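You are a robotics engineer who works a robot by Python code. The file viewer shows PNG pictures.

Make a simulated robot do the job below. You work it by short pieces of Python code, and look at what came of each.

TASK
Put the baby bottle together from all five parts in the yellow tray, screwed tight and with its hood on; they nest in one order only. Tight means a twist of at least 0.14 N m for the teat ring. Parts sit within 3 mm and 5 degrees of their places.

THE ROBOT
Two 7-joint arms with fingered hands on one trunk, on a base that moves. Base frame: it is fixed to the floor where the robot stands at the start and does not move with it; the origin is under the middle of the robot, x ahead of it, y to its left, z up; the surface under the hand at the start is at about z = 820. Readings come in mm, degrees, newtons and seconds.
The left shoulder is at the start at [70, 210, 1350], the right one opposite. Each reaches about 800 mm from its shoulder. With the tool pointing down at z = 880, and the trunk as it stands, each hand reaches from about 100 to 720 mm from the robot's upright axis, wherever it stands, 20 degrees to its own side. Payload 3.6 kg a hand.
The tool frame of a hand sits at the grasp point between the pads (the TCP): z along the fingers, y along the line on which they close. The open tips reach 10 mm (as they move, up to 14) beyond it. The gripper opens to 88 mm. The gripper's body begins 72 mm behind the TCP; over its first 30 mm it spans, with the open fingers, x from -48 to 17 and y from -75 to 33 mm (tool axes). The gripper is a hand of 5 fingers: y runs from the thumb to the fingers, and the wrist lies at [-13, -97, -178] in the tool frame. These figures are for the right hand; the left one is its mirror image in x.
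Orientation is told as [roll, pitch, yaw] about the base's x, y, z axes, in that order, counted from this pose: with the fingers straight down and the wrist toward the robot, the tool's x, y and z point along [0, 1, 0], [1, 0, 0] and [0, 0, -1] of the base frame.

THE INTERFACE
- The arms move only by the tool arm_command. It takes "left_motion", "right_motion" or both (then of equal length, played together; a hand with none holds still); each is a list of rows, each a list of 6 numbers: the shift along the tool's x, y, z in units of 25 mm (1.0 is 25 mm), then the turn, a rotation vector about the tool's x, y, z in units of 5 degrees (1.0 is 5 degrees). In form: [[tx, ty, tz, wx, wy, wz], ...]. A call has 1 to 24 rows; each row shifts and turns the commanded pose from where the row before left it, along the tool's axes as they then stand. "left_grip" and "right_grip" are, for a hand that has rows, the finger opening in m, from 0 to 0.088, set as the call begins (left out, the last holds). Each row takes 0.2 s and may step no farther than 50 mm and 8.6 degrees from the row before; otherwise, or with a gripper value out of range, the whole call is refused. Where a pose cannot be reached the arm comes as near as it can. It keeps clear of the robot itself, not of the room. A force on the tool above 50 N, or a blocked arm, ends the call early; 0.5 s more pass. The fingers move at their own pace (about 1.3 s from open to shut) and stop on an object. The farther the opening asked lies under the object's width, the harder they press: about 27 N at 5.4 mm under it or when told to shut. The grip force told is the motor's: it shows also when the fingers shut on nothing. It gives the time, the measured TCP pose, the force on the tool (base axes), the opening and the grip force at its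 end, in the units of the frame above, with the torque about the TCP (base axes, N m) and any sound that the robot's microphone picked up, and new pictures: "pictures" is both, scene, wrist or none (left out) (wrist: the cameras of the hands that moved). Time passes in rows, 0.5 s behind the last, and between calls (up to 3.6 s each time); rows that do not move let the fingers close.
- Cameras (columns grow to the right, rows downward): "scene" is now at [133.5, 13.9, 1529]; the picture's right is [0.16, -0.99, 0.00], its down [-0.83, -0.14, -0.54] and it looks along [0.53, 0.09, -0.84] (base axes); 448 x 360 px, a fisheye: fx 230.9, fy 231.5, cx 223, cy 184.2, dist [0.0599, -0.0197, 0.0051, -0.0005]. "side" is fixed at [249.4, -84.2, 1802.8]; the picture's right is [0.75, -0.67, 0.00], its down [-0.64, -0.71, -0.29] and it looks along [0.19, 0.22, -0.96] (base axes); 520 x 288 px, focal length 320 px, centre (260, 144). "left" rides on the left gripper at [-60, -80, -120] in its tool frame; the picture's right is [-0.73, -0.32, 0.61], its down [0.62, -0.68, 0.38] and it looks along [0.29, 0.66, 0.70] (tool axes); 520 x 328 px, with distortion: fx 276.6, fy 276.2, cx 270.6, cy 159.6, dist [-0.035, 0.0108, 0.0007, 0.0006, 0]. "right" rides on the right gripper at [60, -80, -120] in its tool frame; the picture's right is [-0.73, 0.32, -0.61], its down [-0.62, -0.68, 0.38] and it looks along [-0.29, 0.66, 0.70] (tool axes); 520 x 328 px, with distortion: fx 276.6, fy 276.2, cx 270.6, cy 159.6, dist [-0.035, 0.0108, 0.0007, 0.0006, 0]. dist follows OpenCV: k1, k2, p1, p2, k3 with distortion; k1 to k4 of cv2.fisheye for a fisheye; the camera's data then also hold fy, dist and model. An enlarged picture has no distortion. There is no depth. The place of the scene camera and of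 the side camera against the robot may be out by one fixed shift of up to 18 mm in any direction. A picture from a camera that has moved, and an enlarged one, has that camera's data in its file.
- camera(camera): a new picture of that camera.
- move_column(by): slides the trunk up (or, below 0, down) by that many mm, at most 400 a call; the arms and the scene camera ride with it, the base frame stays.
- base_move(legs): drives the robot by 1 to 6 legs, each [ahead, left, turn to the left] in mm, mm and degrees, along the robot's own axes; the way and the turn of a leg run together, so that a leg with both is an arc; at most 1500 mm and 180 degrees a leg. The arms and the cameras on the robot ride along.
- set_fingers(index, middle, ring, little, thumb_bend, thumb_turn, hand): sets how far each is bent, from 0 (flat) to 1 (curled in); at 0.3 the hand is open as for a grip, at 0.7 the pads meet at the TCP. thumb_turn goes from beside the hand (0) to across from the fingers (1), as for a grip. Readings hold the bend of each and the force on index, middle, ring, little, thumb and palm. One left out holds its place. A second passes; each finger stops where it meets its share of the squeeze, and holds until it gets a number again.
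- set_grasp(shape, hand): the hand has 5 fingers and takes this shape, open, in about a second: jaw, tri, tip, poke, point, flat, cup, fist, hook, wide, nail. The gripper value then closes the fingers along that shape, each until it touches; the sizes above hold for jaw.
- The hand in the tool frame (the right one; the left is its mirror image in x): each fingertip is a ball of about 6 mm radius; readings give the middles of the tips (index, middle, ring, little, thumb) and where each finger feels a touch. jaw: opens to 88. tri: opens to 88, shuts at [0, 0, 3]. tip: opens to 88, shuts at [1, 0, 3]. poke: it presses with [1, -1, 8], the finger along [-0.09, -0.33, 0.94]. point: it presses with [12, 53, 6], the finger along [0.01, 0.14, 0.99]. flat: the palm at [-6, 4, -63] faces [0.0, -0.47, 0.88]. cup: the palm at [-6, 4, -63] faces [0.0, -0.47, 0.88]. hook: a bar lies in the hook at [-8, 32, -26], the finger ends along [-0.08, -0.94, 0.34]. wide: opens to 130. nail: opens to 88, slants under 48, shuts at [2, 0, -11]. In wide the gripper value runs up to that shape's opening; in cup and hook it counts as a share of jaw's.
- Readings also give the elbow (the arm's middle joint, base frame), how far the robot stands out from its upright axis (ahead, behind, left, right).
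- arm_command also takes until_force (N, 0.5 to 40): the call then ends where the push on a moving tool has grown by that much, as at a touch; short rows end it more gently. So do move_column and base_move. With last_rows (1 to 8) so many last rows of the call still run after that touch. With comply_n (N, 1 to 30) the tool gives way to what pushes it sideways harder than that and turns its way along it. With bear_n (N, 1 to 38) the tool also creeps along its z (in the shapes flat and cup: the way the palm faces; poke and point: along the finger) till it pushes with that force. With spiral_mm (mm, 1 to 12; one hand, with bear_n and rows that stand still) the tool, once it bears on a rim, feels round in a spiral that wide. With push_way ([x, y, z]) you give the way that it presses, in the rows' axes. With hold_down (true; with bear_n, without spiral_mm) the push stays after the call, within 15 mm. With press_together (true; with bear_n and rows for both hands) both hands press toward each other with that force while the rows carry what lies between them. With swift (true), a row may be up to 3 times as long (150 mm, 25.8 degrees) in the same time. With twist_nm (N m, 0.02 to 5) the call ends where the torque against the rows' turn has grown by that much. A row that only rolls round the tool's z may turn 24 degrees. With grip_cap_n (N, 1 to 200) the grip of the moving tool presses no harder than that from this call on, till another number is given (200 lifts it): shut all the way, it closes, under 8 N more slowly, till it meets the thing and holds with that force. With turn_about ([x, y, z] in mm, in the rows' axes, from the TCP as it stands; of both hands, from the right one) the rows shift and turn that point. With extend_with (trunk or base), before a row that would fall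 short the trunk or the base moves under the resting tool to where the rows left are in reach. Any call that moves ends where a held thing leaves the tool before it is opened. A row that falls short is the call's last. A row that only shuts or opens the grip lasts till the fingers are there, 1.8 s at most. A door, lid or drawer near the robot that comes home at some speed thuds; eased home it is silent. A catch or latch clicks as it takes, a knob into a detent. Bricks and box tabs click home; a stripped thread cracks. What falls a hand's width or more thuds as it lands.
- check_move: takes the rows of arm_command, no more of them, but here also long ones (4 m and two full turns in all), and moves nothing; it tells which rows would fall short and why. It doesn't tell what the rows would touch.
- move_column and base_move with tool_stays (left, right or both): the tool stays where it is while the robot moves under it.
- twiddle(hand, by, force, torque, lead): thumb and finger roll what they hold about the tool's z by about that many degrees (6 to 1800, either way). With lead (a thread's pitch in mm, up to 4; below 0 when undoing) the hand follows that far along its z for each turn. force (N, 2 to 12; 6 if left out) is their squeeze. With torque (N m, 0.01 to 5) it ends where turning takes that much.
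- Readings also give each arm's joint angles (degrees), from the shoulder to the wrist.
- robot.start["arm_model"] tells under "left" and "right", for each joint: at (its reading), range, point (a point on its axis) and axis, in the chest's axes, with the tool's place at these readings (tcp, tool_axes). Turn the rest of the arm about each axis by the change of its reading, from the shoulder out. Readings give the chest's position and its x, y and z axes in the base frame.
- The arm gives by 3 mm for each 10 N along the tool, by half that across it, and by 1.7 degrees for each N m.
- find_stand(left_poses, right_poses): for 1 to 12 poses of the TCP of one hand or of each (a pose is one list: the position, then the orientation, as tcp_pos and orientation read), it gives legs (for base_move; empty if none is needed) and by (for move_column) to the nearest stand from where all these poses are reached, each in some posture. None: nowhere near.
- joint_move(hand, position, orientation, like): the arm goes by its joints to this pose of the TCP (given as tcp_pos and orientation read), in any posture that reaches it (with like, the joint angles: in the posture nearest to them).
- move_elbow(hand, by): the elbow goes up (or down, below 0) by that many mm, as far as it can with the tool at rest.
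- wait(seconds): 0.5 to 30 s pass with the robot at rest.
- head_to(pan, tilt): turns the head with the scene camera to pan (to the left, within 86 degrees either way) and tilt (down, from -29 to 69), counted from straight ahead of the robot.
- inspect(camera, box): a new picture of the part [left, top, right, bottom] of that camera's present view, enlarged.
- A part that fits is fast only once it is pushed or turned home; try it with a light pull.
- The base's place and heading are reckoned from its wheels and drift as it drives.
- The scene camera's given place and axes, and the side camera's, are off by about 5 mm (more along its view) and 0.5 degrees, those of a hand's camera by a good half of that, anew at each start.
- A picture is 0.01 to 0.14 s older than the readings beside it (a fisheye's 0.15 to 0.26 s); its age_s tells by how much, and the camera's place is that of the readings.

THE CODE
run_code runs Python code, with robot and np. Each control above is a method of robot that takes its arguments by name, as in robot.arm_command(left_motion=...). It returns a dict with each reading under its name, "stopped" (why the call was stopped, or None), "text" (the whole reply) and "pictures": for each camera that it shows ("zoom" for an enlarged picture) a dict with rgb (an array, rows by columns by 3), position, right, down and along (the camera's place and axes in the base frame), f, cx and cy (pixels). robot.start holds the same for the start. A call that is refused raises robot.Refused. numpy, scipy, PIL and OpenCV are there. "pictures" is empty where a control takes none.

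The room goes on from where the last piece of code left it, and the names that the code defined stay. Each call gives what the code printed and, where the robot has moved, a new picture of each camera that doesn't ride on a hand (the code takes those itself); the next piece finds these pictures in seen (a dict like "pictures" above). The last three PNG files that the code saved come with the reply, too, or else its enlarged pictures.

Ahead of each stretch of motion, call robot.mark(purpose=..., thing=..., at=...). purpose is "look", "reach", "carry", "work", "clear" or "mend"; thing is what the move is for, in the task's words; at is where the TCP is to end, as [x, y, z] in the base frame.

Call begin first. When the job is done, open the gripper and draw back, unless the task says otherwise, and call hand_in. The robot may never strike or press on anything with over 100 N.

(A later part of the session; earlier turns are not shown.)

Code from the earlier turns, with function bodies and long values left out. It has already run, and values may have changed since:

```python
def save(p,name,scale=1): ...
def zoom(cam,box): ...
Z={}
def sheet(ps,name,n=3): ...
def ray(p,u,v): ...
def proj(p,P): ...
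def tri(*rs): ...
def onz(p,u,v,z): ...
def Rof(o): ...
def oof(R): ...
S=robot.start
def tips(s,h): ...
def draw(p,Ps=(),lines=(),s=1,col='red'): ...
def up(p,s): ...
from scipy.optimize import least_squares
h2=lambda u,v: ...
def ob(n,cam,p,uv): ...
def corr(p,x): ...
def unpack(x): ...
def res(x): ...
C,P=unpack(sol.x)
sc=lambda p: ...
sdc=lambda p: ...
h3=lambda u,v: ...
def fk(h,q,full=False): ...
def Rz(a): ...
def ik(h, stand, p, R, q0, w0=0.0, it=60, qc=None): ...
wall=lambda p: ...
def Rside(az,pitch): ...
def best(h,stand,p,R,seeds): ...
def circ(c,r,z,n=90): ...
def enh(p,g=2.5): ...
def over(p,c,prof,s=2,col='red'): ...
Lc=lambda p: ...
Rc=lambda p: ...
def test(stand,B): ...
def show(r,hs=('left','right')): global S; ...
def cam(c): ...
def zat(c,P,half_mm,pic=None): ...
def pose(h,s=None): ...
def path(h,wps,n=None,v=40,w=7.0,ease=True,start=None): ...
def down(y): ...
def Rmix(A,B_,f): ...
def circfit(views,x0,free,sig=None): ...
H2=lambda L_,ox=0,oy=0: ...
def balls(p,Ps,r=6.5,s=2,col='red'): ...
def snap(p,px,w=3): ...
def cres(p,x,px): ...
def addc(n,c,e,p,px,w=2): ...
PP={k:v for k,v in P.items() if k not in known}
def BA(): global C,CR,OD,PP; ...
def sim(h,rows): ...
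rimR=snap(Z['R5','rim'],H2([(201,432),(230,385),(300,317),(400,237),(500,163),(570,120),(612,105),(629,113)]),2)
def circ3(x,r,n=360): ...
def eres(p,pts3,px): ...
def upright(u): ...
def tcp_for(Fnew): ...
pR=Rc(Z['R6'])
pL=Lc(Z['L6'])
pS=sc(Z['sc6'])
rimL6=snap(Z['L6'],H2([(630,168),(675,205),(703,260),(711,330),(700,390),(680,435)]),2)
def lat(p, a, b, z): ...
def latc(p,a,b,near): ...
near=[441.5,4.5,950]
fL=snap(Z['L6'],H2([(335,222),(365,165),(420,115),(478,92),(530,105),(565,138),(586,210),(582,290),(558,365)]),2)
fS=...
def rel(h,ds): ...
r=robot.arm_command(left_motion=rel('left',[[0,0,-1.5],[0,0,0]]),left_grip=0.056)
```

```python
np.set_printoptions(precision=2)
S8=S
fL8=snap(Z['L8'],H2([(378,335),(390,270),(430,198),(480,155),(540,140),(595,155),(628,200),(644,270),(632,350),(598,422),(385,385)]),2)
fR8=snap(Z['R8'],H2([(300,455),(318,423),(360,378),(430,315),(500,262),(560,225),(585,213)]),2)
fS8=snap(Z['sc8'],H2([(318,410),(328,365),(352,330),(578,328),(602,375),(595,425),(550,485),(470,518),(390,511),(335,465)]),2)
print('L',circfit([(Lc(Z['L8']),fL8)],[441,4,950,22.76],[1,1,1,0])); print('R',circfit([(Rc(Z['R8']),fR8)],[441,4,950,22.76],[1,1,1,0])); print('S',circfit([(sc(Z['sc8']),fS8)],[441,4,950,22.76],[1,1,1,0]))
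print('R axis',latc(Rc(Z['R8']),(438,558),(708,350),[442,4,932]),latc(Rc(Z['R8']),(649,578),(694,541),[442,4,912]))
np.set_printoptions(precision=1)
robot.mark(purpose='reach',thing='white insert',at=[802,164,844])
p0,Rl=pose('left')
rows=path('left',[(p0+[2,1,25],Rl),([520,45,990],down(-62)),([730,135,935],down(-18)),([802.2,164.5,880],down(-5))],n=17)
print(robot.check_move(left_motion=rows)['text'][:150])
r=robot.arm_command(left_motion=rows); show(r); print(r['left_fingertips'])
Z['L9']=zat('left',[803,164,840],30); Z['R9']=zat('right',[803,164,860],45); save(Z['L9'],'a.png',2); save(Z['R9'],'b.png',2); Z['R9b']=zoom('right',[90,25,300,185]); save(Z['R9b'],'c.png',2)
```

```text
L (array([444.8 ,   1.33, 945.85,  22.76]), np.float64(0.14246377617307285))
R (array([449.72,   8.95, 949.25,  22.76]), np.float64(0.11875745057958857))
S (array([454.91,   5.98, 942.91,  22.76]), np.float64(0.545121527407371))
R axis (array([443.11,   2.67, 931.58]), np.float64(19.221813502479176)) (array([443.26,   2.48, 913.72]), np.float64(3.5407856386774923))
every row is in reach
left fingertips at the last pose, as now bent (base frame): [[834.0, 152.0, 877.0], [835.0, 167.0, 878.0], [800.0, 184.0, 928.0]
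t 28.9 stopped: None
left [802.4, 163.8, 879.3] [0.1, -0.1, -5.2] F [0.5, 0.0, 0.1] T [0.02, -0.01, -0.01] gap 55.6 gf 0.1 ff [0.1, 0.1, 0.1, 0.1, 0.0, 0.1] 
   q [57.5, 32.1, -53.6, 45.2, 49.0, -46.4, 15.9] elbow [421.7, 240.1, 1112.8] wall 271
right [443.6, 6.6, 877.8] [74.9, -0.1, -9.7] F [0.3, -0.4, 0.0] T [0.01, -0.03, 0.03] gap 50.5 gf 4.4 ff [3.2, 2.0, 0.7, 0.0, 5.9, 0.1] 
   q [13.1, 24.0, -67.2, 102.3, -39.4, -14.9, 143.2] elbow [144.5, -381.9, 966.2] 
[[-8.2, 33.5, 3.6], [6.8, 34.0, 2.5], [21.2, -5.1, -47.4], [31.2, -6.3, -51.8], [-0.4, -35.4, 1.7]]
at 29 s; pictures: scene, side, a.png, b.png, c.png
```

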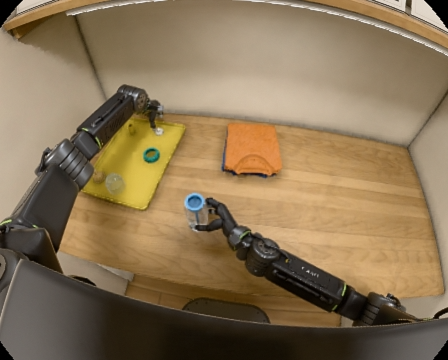

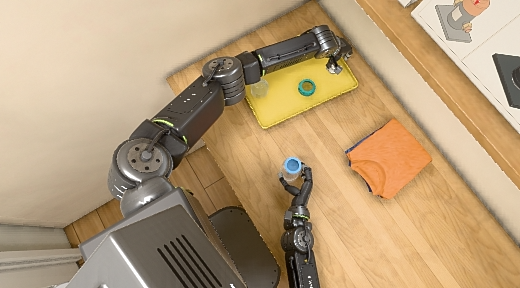

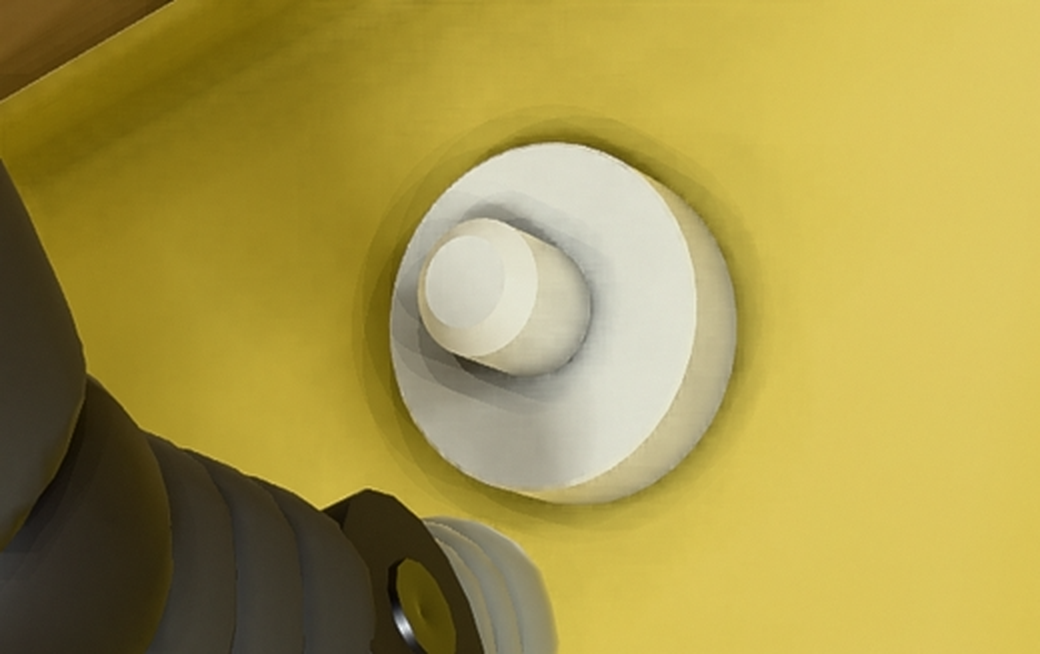

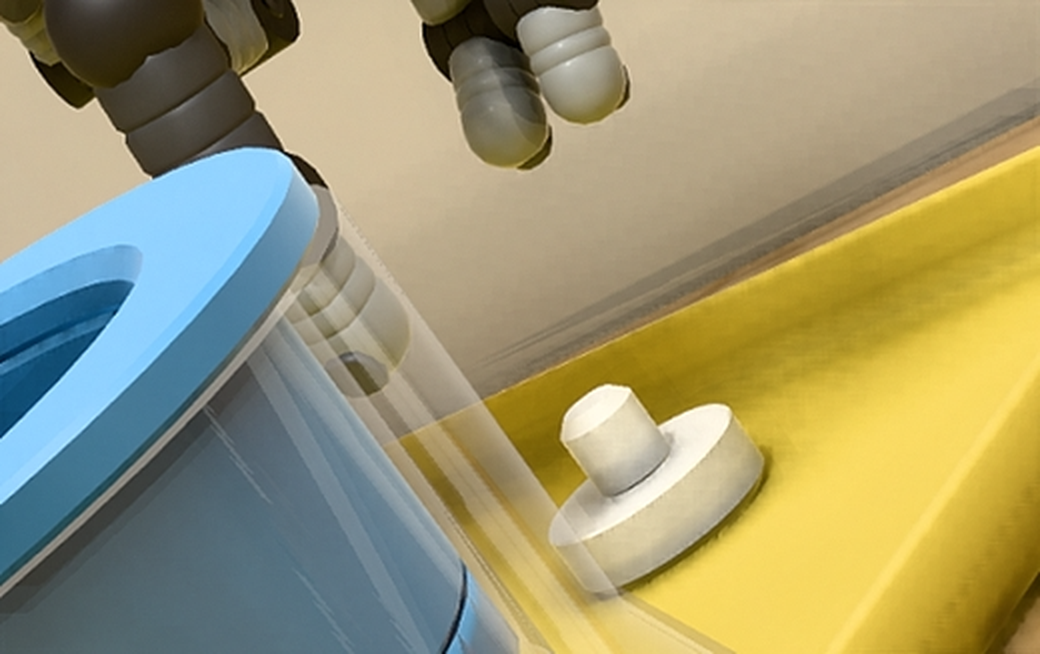

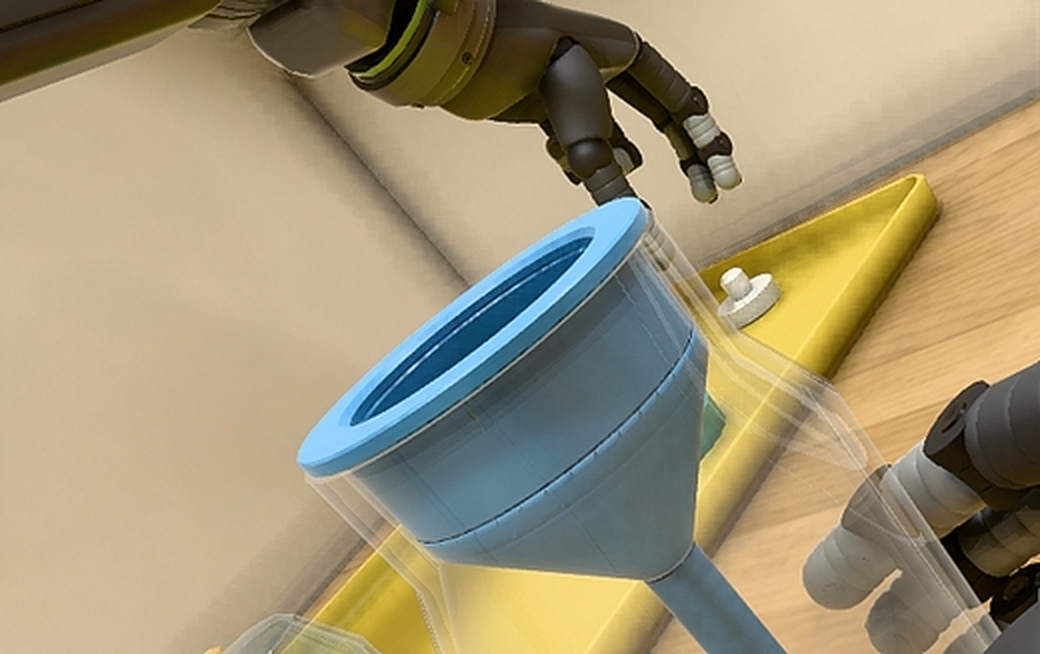

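```python
np.set_printoptions(precision=2)
S9=S; tl9=tips(S,'left'); pR=Rc(Z['R9']); pL=Lc(Z['L9'])
for nm,P_,uv in (('ix',tl9[0],(585,83)),('mid',tl9[1],(505,125)),('th',tl9[4],(365,335))):
    o,d=ray(pR,*h2(*uv)); t=(P_-o)@d; print(nm,P_,o+t*d-P_)
dL=snap(Z['L9'],H2([(391,330),(405,250),(460,178),(550,142),(640,172),(685,235),(696,310),(675,400),(620,465),(545,490),(460,468),(410,410)]),2)
print('disc',circfit([(pL,dL)],[803,164,834,15.5],[1,1,1,0]),circfit([(pL,dL)],[803,164,834.4,15.5],[1,1,0,1]))
print('knob top',tri(ray(pL,*h2(466,282)),ray(pR,*h2(592,404))))
o,d,ha=lat(pR,(549,537),(730,409),0); print('disc top R',latc(pR,(549,537),(730,409),[803,164,834]))
print('disc bottom R',latc(pR,(588,590),(764,458),[803,164,834]))
```

```text
ix [835.03 152.6  875.74] [ 0.47 -0.65  0.87]
mid [836.88 167.49 876.87] [ 0.42 -0.74  0.28]
th [767.11 166.61 877.54] [ 0.61 -1.28 -0.61]
disc (array([803.66, 162.43, 834.36,  15.5 ]), np.float64(0.05144328637802261)) (array([803.64, 162.41, 834.4 ,  15.5 ]), np.float64(0.05143144070145105))
knob top (array([803.83, 163.15, 845.55]), [0.3977570260349451, 0.39775702603492946])
disc top R (array([803.25, 163.54, 834.02]), np.float64(15.43586382678342))
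disc bottom R (array([803.25, 163.52, 825.14]), np.float64(15.432192839713169))
at 29 s; pictures: none, as the robot has not moved
```

```python
np.set_printoptions(precision=1)
r=robot.arm_command(left_motion=path('left',[([802.7,162.7,844.4],down(-5))],n=5),left_grip=0.024); show(r,['left']); print(r['left_fingertips'])
Z['L10']=zat('left',[803,163,840],30); Z['R10']=zat('right',[803,163,845],40); save(Z['L10'],'a.png',2); save(Z['R10'],'b.png',2)
```

```text
t 30.7 stopped: None
left [801.9, 162.5, 846.0] [0.0, 0.0, -4.7] F [0.1, 0.1, 0.1] T [0.02, 0.0, 0.01] gap 23.7 gf 0.0 ff [0.0, 0.0, 0.0, 0.0, 0.0, 0.0] 
   q [56.7, 27.5, -53.2, 35.9, 49.7, -40.6, 12.1] elbow [426.1, 219.5, 1102.4] wall 290
[[-6.2, 18.6, 3.2], [6.8, 17.9, 2.8], [21.2, -5.1, -47.4], [31.2, -6.3, -51.8], [-0.1, -17.8, 3.5]]
at 31 s; pictures: scene, side, a.png, b.png
```

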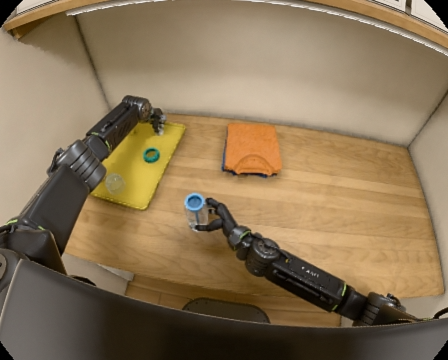

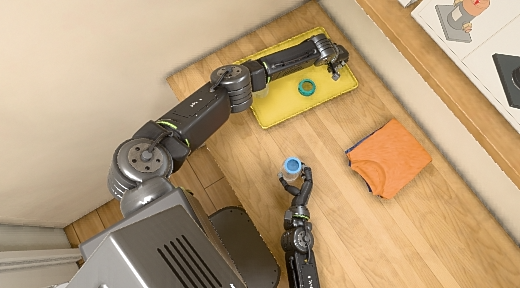

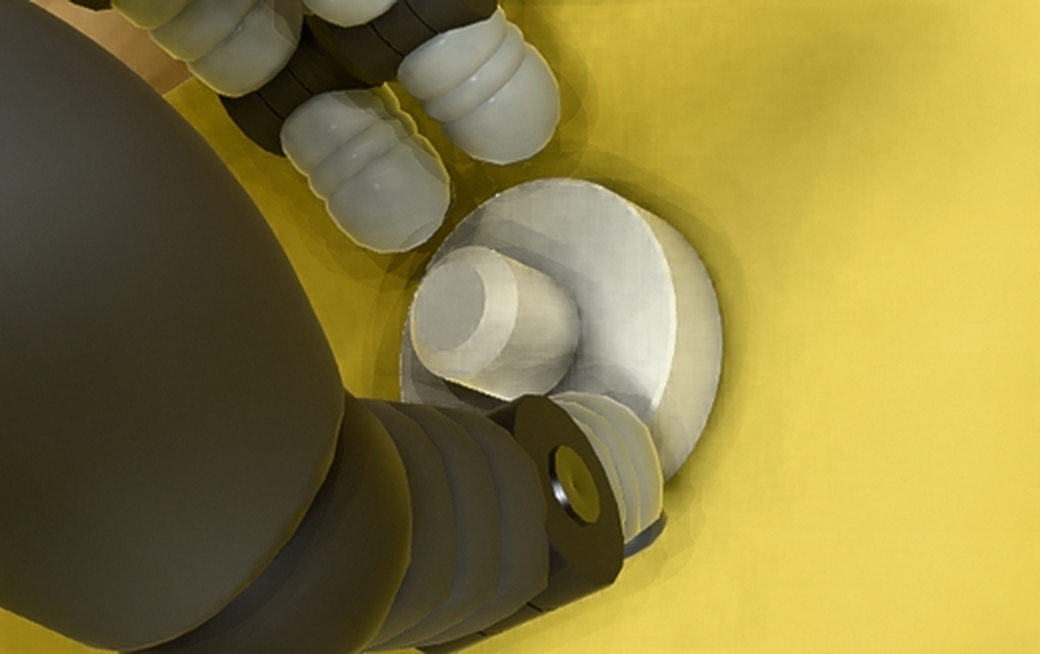

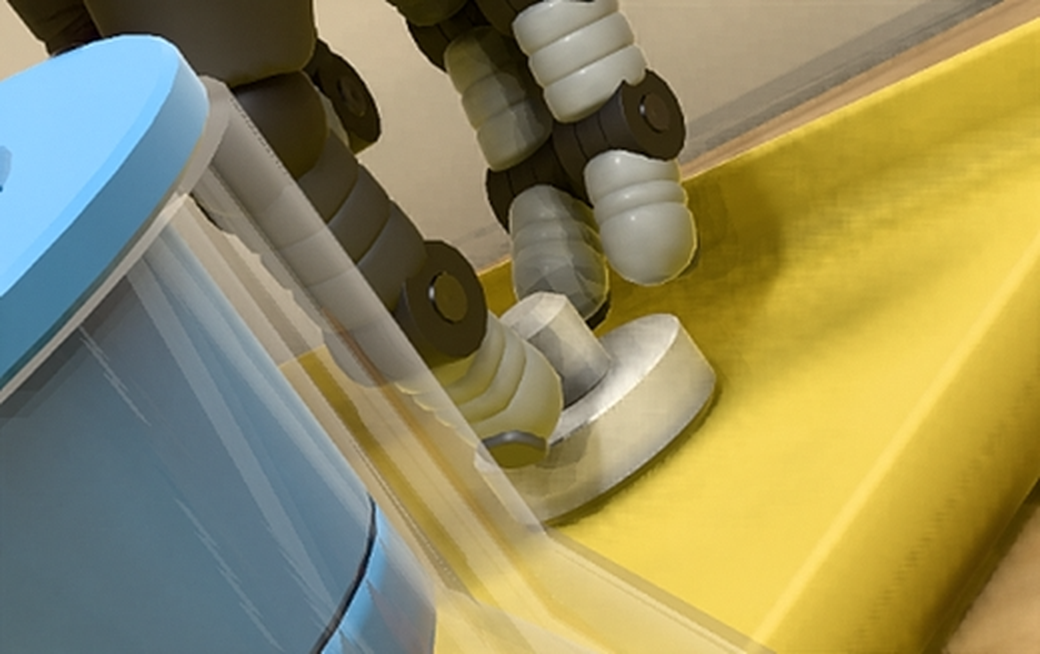

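```python
r=robot.arm_command(left_motion=rel('left',[[0.7,0,-1.8]]+[[0,0,0]]*4),left_grip=0.003,grip_cap_n=8); show(r,['left']); print(r['left_fingertips'])
Z['L11']=zat('left',[803,163,840],30); Z['R11']=zat('right',[803,163,845],40); save(Z['L11'],'a.png',2); save(Z['R11'],'b.png',2)
```

```text
t 32.4 stopped: None
left [804.5, 161.1, 843.5] [0.1, 0.0, -4.6] F [0.0, -0.6, 0.8] T [-0.05, 0.0, 0.03] gap 8.9 gf 3.5 ff [0.1, 1.8, 0.0, 0.1, 2.6, 0.1] 
   q [57.0, 27.0, -53.1, 34.7, 50.1, -40.3, 11.4] elbow [423.9, 218.3, 1105.8] wall 292
[[-7.5, 8.4, 2.1], [6.3, 10.6, 2.8], [21.4, -6.2, -51.1], [30.0, -6.4, -55.8], [-1.0, -8.5, 2.3]]
at 32 s; pictures: scene, side, a.png, b.png
```

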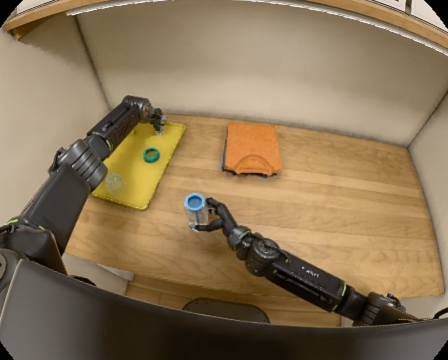

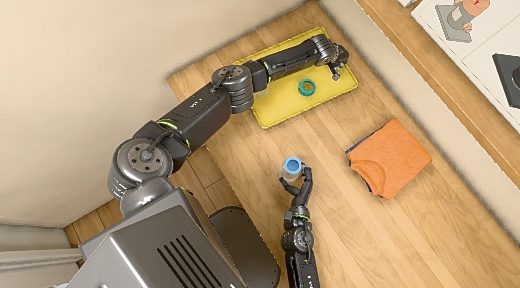

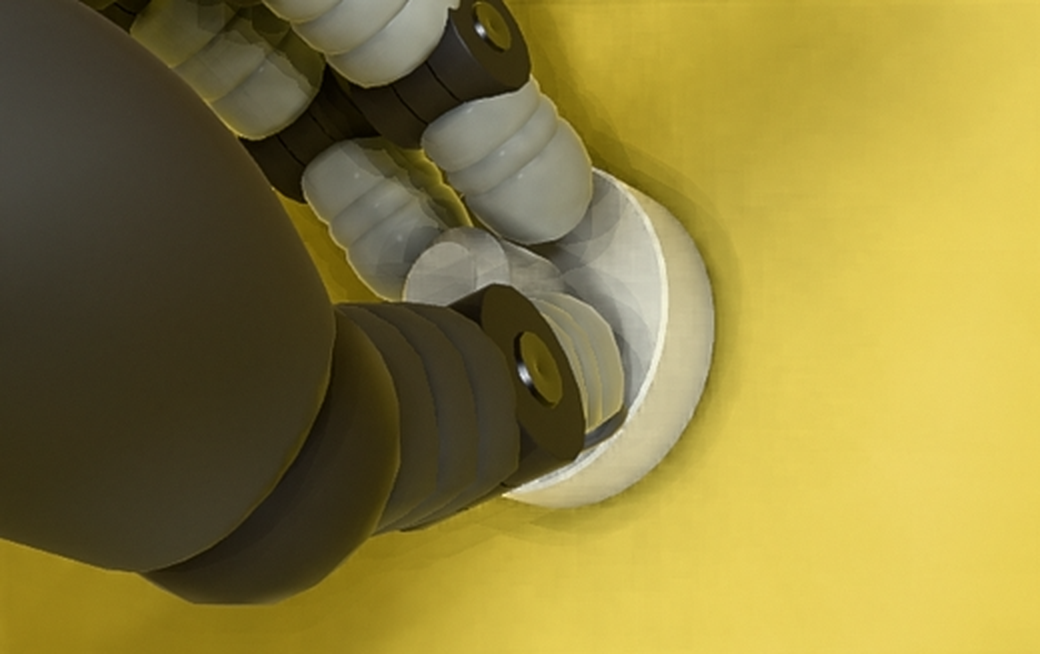

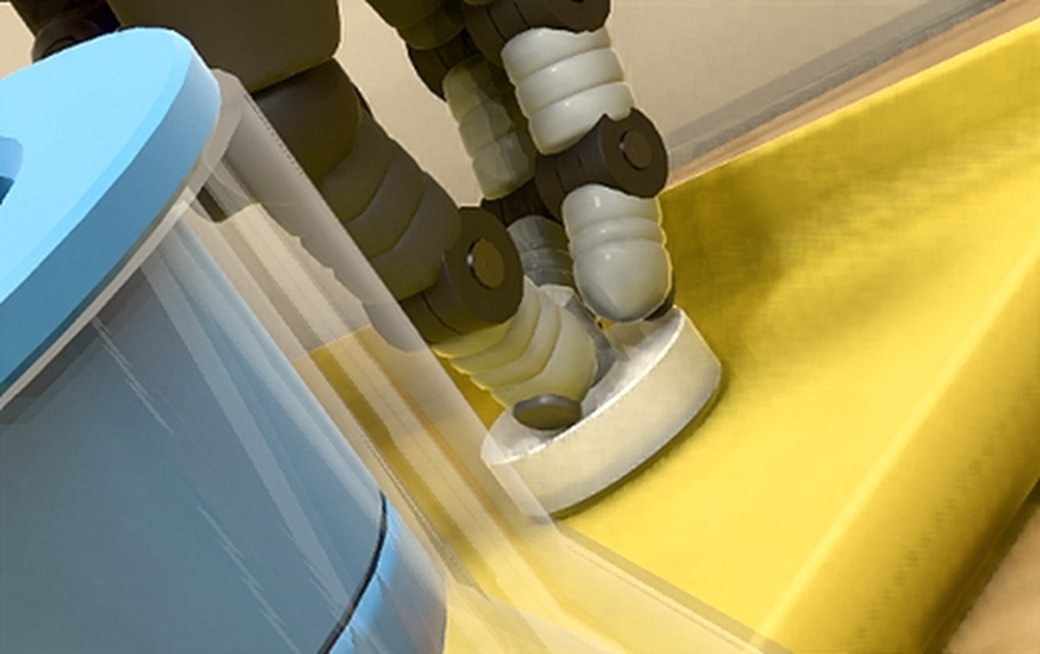

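```python
robot.mark(purpose='carry',thing='white insert',at=[442,3,958])
r=robot.arm_command(left_motion=rel('left',[[0,0,0],[0,0,0],[0,0,3],[0,0,6],[-2,0,7],[-4,-1,6]])); show(r,['left']); print(r['left_fingertips'])
P_=pose('left')[0]; Z['L12']=zat('left',P_-[0,0,6],30); Z['R12']=zat('right',P_,40); save(Z['L12'],'a.png',2); save(Z['R12'],'b.png',2)
```

```text
t 34.3 stopped: None
left [796.8, 158.5, 866.1] [0.1, 0.0, -4.7] F [-0.1, 0.0, 0.1] T [0.02, 0.0, 0.0] gap 9.0 gf 3.6 ff [0.0, 2.1, 0.0, 0.0, 2.3, 0.0] 
   q [55.6, 31.7, -53.2, 46.0, 47.0, -45.5, 17.9] elbow [417.7, 243.2, 1107.5] wall 268
[[-7.5, 8.4, 2.1], [6.3, 10.6, 2.8], [20.6, -4.8, -52.5], [30.0, -6.4, -55.8], [-1.0, -8.5, 2.3]]
at 34 s; pictures: scene, side, a.png, b.png
```

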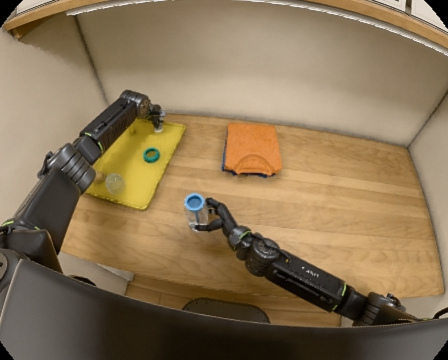

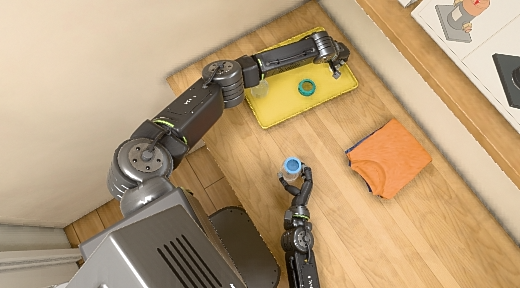

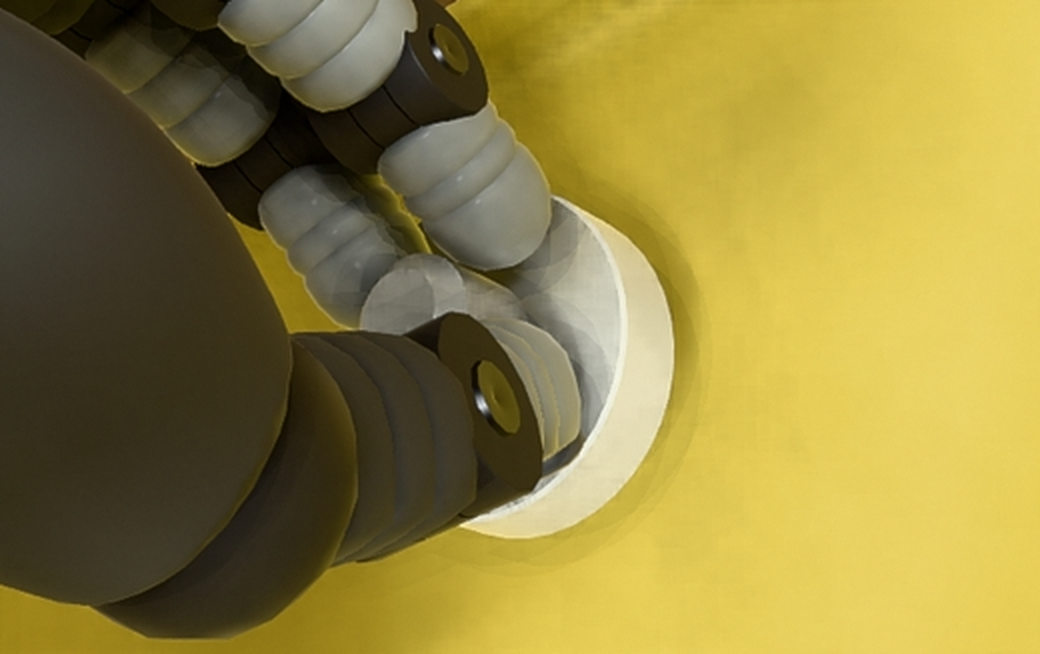

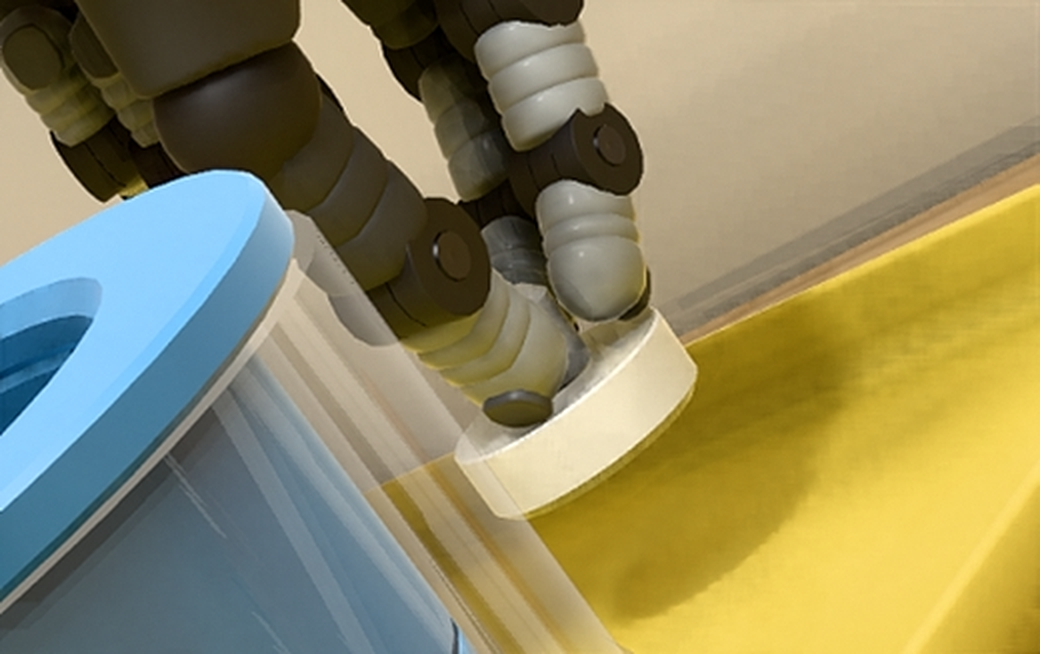

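```python
rows=path('left',[([745,135,935],down(-14)),([530,45,995],down(-60)),([452,8,990],down(-78)),([439.6,4.0,976],down(-80))],n=21)
r=robot.arm_command(left_motion=rows); show(r); print(r['left_fingertips'])
Z['R13']=zoom('right',[100,45,270,165]); Z['L13']=zat('left',[442,4,955],32); Z['sc13']=zat('scene',[442,4,955],40); save(Z['R13'],'a.png',2); save(Z['L13'],'b.png',2); save(Z['sc13'],'c.png',2)
```

```text
t 39.2 stopped: None
left [438.9, 8.4, 978.3] [0.0, 0.0, -80.2] F [0.2, -0.6, -0.8] T [0.01, -0.02, -0.03] gap 7.5 gf 8.0 ff [1.2, 5.9, 0.1, 0.0, 6.0, 0.1] 
   q [43.9, 62.3, -58.0, 133.9, 72.2, -59.5, -6.1] elbow [332.2, 378.2, 1136.8] wall 149
right [443.6, 6.5, 877.7] [74.9, -0.1, -9.7] F [0.0, -0.2, 0.2] T [-0.02, 0.05, -0.01] gap 50.5 gf 6.2 ff [3.0, 1.8, 0.6, 0.1, 5.4, 0.0] 
   q [13.3, 24.0, -67.3, 102.3, -39.2, -14.9, 143.2] elbow [143.3, -383.9, 962.8] 
[[-5.7, 4.4, 2.4], [7.6, 10.8, 3.1], [20.7, -4.1, -55.0], [30.5, -5.8, -58.5], [0.0, -7.8, 1.9]]
at 39 s; pictures: scene, side, a.png, b.png, c.png
```

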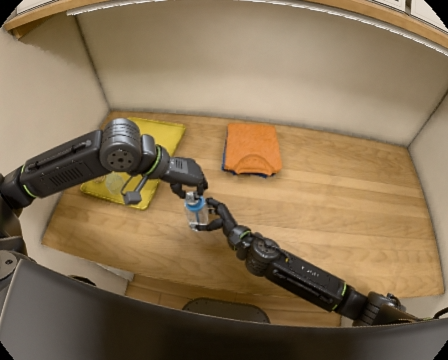

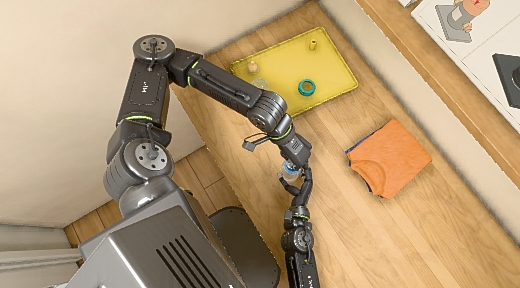

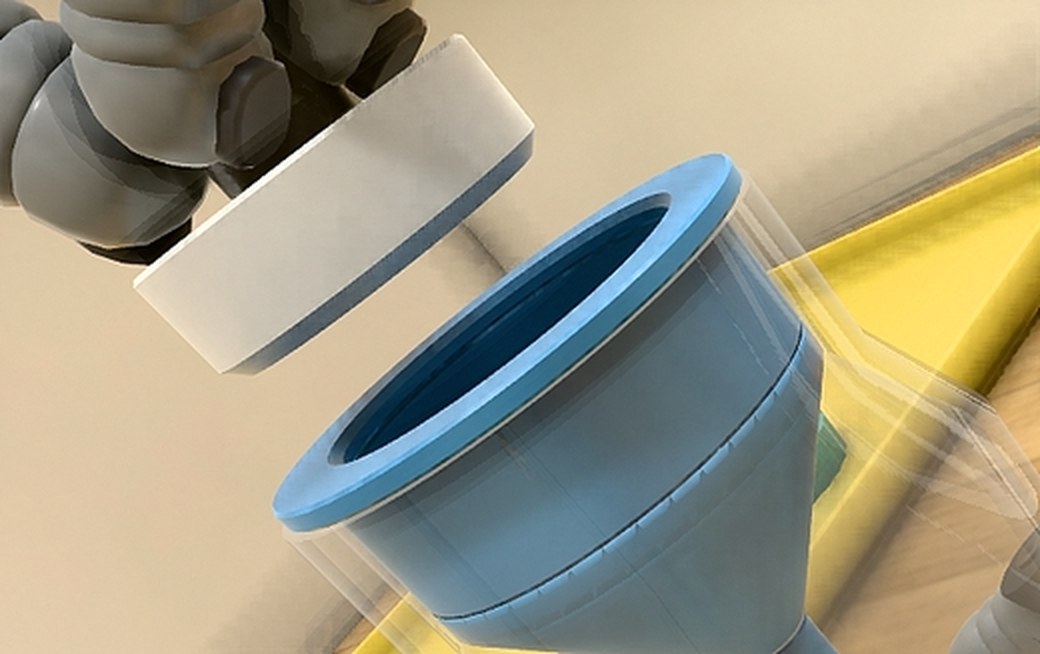

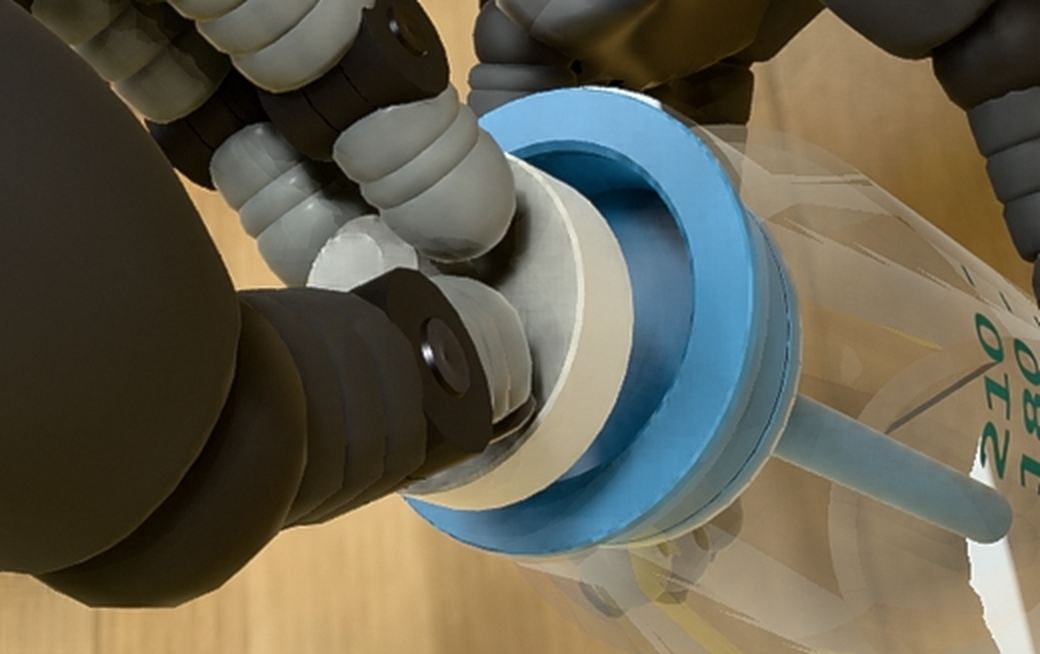

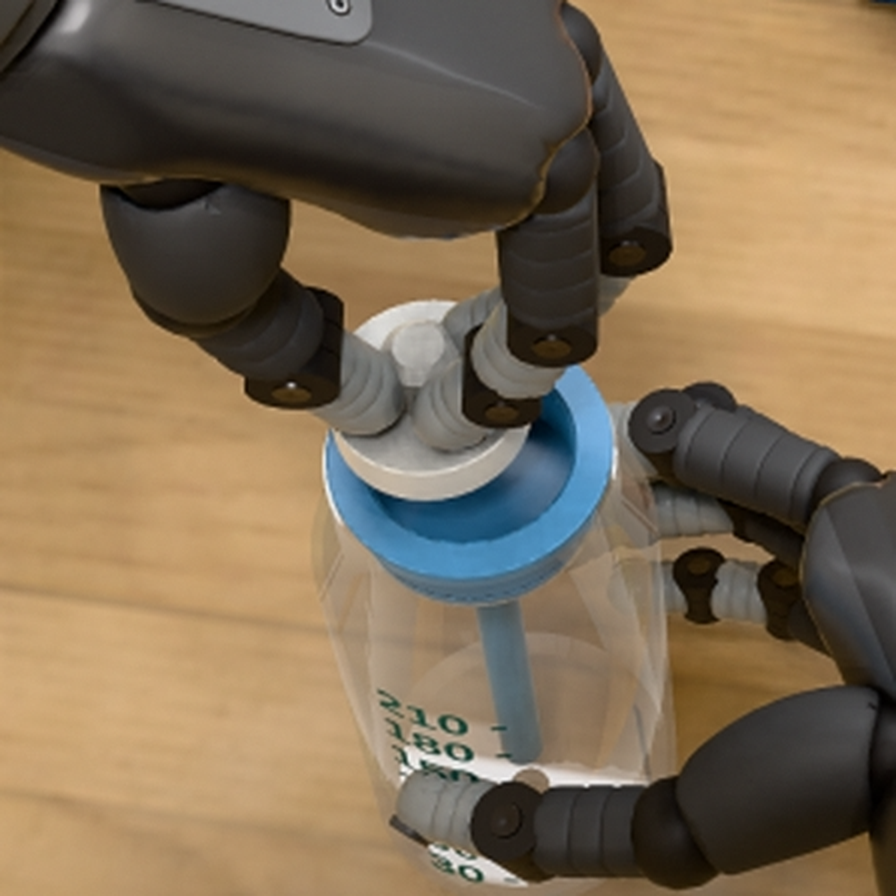

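```python
np.set_printoptions(precision=2)
pR=Rc(Z['R13']); pL=Lc(Z['L13']); pS=sc(Z['sc13'])
sn=lambda k,L_,w=2:snap(Z[k],H2(L_),w)
E={('hole','R'):sn('R13',[(328,458),(345,425),(400,365),(470,303),(540,250),(610,208),(660,192),(671,204),(650,245),(590,305),(500,375),(420,428),(360,457)]),
   ('hole','L'):sn('L13',[(525,147),(580,140),(635,165),(680,220),(695,290),(683,360),(650,425),(610,465)]),
   ('hole','S'):sn('sc13',[(385,515),(430,538),(490,538),(545,510),(574,465),(572,420)]),
   ('dtop','R'):sn('R13',[(136,281),(190,233),(260,178),(340,117),(410,64),(450,36)],1),
   ('dbot','R'):sn('R13',[(225,372),(280,335),(350,281),(420,225),(480,176),(525,134)],1),
   ('dtop','L'):sn('L13',[(520,162),(555,195),(578,245),(584,300),(572,365),(540,425),(490,472),(440,494)],1),
   ('dbot','L'):sn('L13',[(595,207),(622,255),(633,310),(625,375),(592,440),(540,490),(480,510)]),
   ('dbot','S'):sn('sc13',[(350,468),(390,494),(440,500),(490,483),(520,455)]),
   ('dtop','S'):sn('sc13',[(360,325),(395,305),(435,299)])}
def shift(p,t): q=dict(p); q['position']=p['position']+t; return q
def res(x):
    cams_={'R':pR,'L':shift(pL,x[10:13]),'S':shift(pS,x[13:16])}
    top,n=circ3(x[4:9],15.5); G_={'hole':circ(x[:3],x[3],x[2],360),'dtop':top,'dbot':top-n*x[9]}
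    return np.r_[np.concatenate([eres(cams_[c],G_[g],px) for (g,c),px in E.items()])/0.15,x[10:16]/3]
s=least_squares(res,[443,3,950.5,16.5,444,8,969,0,0,8,0,0,0,0,0,0]); x=s.x
print('hole',x[:4],'disc top',x[4:7],'tilt',x[7:9],'thick',x[9],'camL',x[10:13],'camS',x[13:16],'rms',np.std(s.fun)*.15); print(np.sqrt(np.diag(np.linalg.inv(s.jac.T@s.jac))))
```

```text
hole [439.57  -0.31 950.55  17.14] disc top [440.4    4.42 968.21] tilt [-0.88 -0.77] thick 8.014982752249233 camL [-0.71 -3.59  0.25] camS [-1.92 -2.67 -4.19] rms 0.1849490727604049
[0.79 0.66 0.14 0.1  0.72 0.7  0.06 0.24 0.25 0.11 0.74 0.82 0.7  0.78 0.6  1.4 ]
at 39 s; pictures: none, as the robot has not moved
```

```python
np.set_printoptions(precision=1)
r=robot.arm_command(left_motion=rel('left',[[-0.6,-3.5,-1.5],[-0.25,-1.2,-2.5],[0,0,-2.5],[0,0,-2.5],[0,0,-3],[0,0,-3],[0,0,-3]]),until_force=2.5); show(r); print(r['left_fingertips'])
Z['R14']=zoom('right',[100,45,270,165]); Z['L14']=zat('left',[442,4,952],32); save(Z['R14'],'a.png',2); save(Z['L14'],'b.png',2)
```

```text
t 41.3 stopped: None
left [438.1, 2.6, 958.3] [0.0, 0.0, -80.2] F [0.5, -0.2, -0.1] T [0.03, -0.04, 0.0] gap 6.9 gf 7.9 ff [1.1, 5.8, 0.0, 0.0, 6.1, 0.0] 
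   q [42.0, 60.7, -59.5, 132.3, 69.1, -58.1, -6.4] elbow [331.6, 372.9, 1125.7] wall 155
right [443.6, 6.5, 877.7] [74.9, -0.1, -9.7] F [-0.6, -0.3, -0.1] T [0.01, 0.01, 0.0] gap 51.5 gf 6.8 ff [2.3, 1.7, 0.5, 0.1, 4.7, 0.1] 
   q [13.2, 24.0, -67.3, 102.3, -39.2, -14.9, 143.2] elbow [143.3, -383.9, 962.8] 
[[-6.5, 3.9, 2.1], [8.7, 10.2, 2.7], [20.7, -4.1, -55.0], [30.5, -5.8, -58.5], [0.0, -7.8, 1.9]]
at 41 s; pictures: scene, side, a.png, b.png
```

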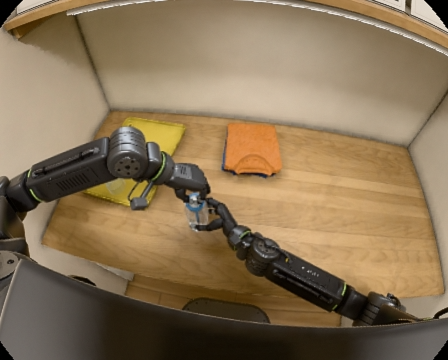

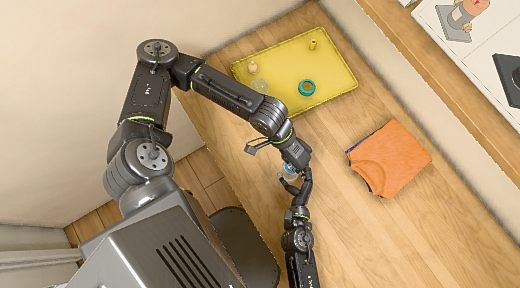

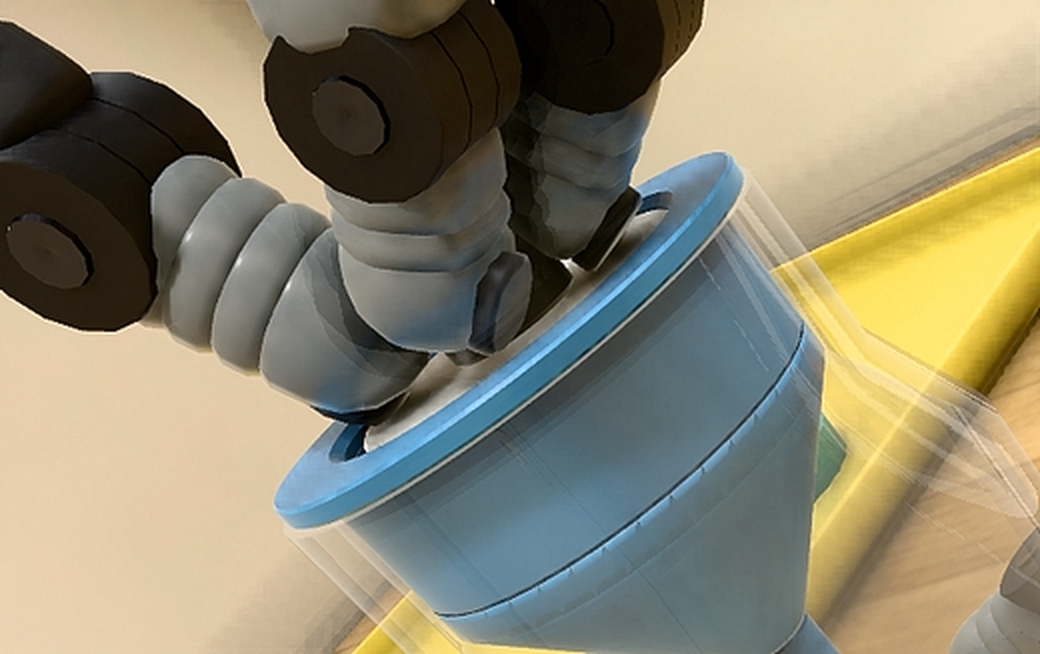

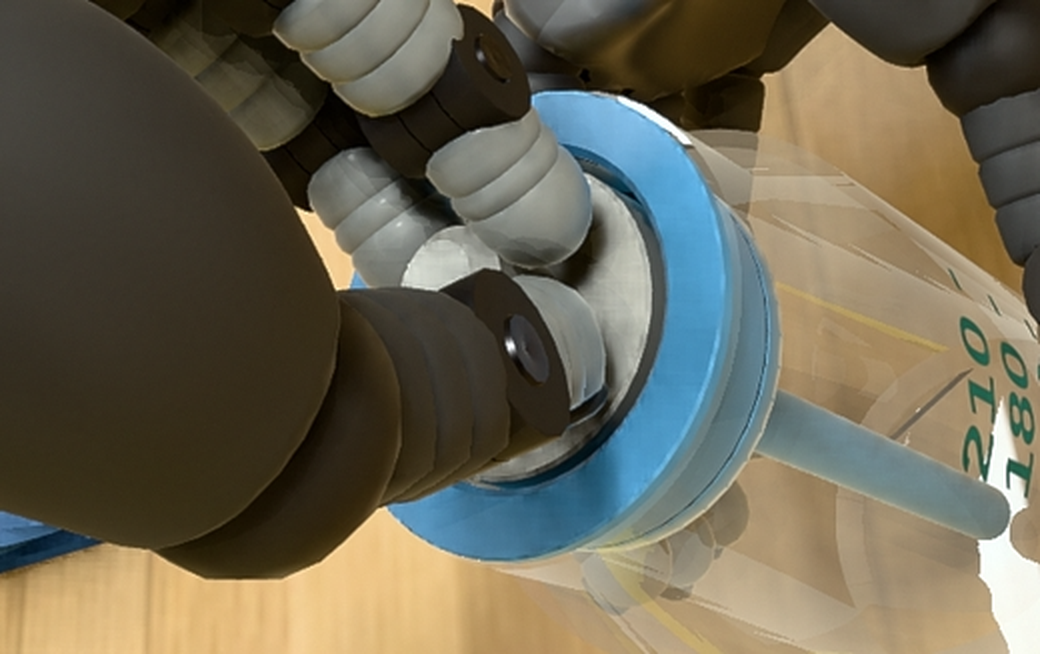

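```python
robot.mark(purpose='clear',thing='white insert',at=[438,2.6,962])
r=robot.arm_command(left_motion=rel('left',[[0,0,0],[0,0,1],[0,0,3]]),left_grip=0.036); show(r); print(r['left_fingertips']); print([l for l in r['text'].split('\n') if 'sound' in l.lower() or 'hear' in l.lower()])
Z['R15']=zoom('right',[100,45,270,165]); Z['L15']=zat('left',[442,4,950],32); save(Z['R15'],'a.png',2); save(Z['L15'],'b.png',2)
```

```text
t 43.6 stopped: None
left [439.6, 3.3, 962.1] [0.0, 0.0, -80.2] F [-0.4, -0.2, 0.3] T [-0.01, -0.03, -0.02] gap 37.8 gf 0.0 ff [0.1, 0.0, 0.1, 0.1, 0.0, 0.0] 
   q [42.3, 60.9, -59.3, 132.7, 69.5, -58.4, -6.2] elbow [329.0, 372.1, 1127.3] wall 156
right [443.6, 6.5, 877.8] [74.9, -0.1, -9.7] F [0.5, 0.4, -0.3] T [-0.03, 0.0, -0.01] gap 50.5 gf 4.3 ff [1.8, 1.2, 0.6, 0.3, 3.5, 0.0] 
   q [13.2, 24.0, -67.3, 102.3, -39.2, -14.9, 143.2] elbow [143.3, -383.9, 962.8] 
[[-6.5, 23.8, 3.2], [8.3, 23.8, 3.0], [21.2, -6.2, -46.6], [29.5, -6.6, -51.9], [-0.3, -25.2, 1.4]]
[]
at 44 s; pictures: scene, side, a.png, b.png
```

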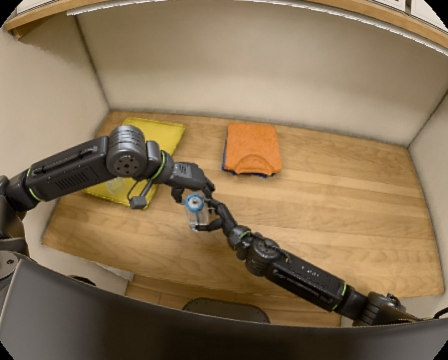

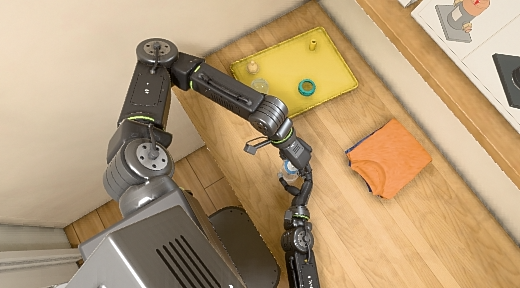

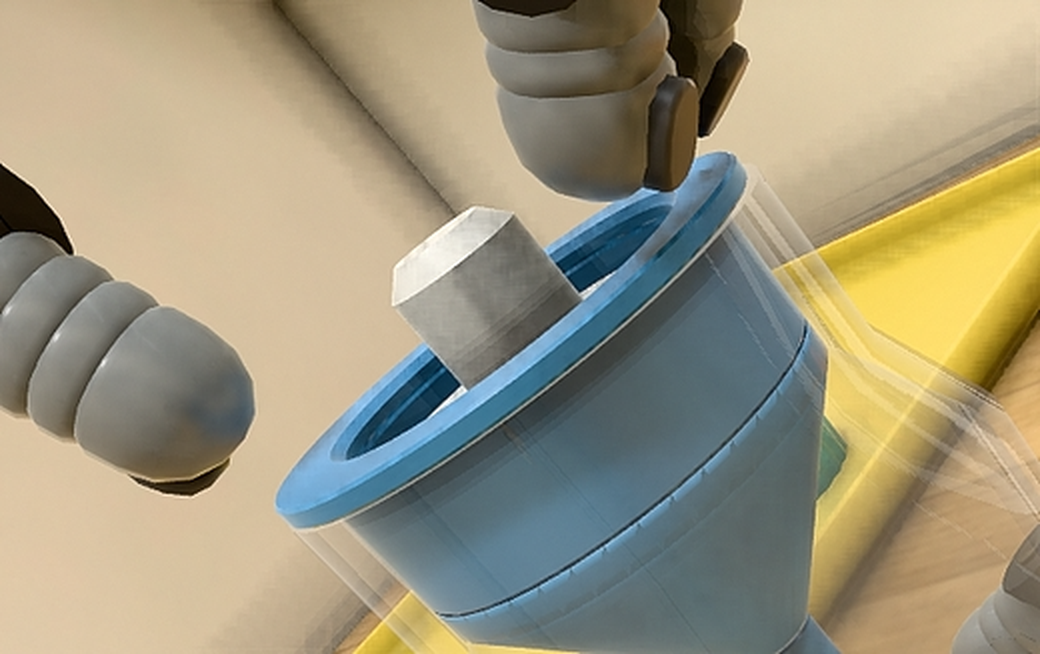

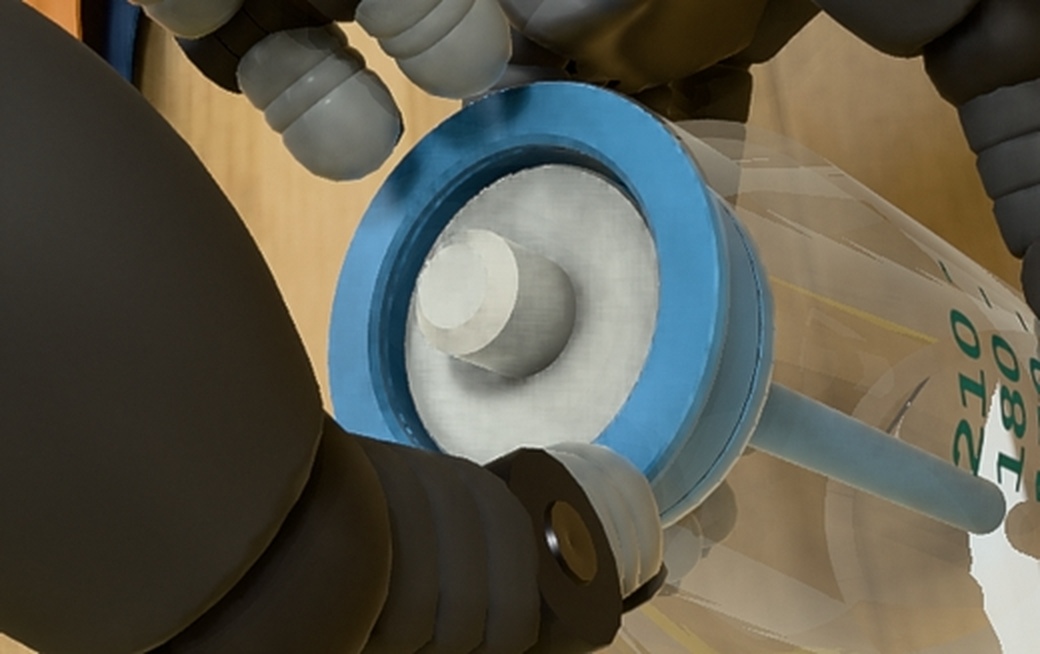

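```python
np.set_printoptions(precision=2)
p=Lc(Z['L2','vent']); V=CR['vent']
fl=snap(Z['L2','vent'],H2([(386,290),(395,235),(425,175),(480,130),(545,117),(395,360),(425,410)]),2)
print('floor',circfit([(p,fl)],[V[0],V[1],928,16],[0,0,1,1]),'top',V)
p=Lc(Z['L15'])
h=circfit([(p,sn('L15',[(367,340),(385,260),(440,185),(520,143),(590,148),(640,195),(660,280),(645,370),(605,430),(385,420)]))],[442,4,950.5,17.14],[1,1,1,0]); print('hole',h)
dd=circfit([(p,sn('L15',[(406,345),(415,285),(450,220),(500,178),(555,164),(610,185),(420,420)]))],[442,4,947,15.5],[1,1,1,0]); print('disc',dd)
print('knob top R',latc(Rc(Z['R15']),(393,306),(514,213),[441,1,957]))
# teat from the first pictures
def Wm(p,c):  # picture of the first stand, brought into the present frame
    q=corr(p,C[c]); Rm=Rz(-OD[2]); q['position']=Rm@(q['position']-[OD[0],OD[1],0])
    for k in('right','down','along'): q[k]=Rm@q[k]
    return q
T=PP['teat']; pt=[(22.5,825.5),(22.5,828),(18,828),(18,838),(5.8,852),(5.8,866),(3.5,868)]
Hd=(578,277); ph=[(28.7,825),(28.7,855),(20,880)]
sheet([over(Wm(Z['L','teat'],'L'),T,pt),over(Rc(Z['R2','hood']),T,pt),over(Wm(Z['sd','teat'],'sd'),T,pt),over(Wm(Z['L','hood'],'L'),Hd,ph),over(Rc(Z['R2','hood']),Hd,ph),over(Wm(Z['sd','hood'],'sd'),Hd,ph)],'a.png',2)
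```

```text
floor (array([811.4 , 273.34, 927.66,  16.99]), np.float64(0.3586647740726653)) top [811.4  273.34 941.78  22.76]
hole (array([442.88,   2.06, 946.05,  17.14]), np.float64(0.38599403893054507))
disc (array([442.36,   2.53, 943.05,  15.5 ]), np.float64(0.11093748319722757))
knob top R (array([441.4 ,   0.52, 956.  ]), np.float64(5.8171973595817255))
at 44 s; pictures: none, as the robot has not moved
```

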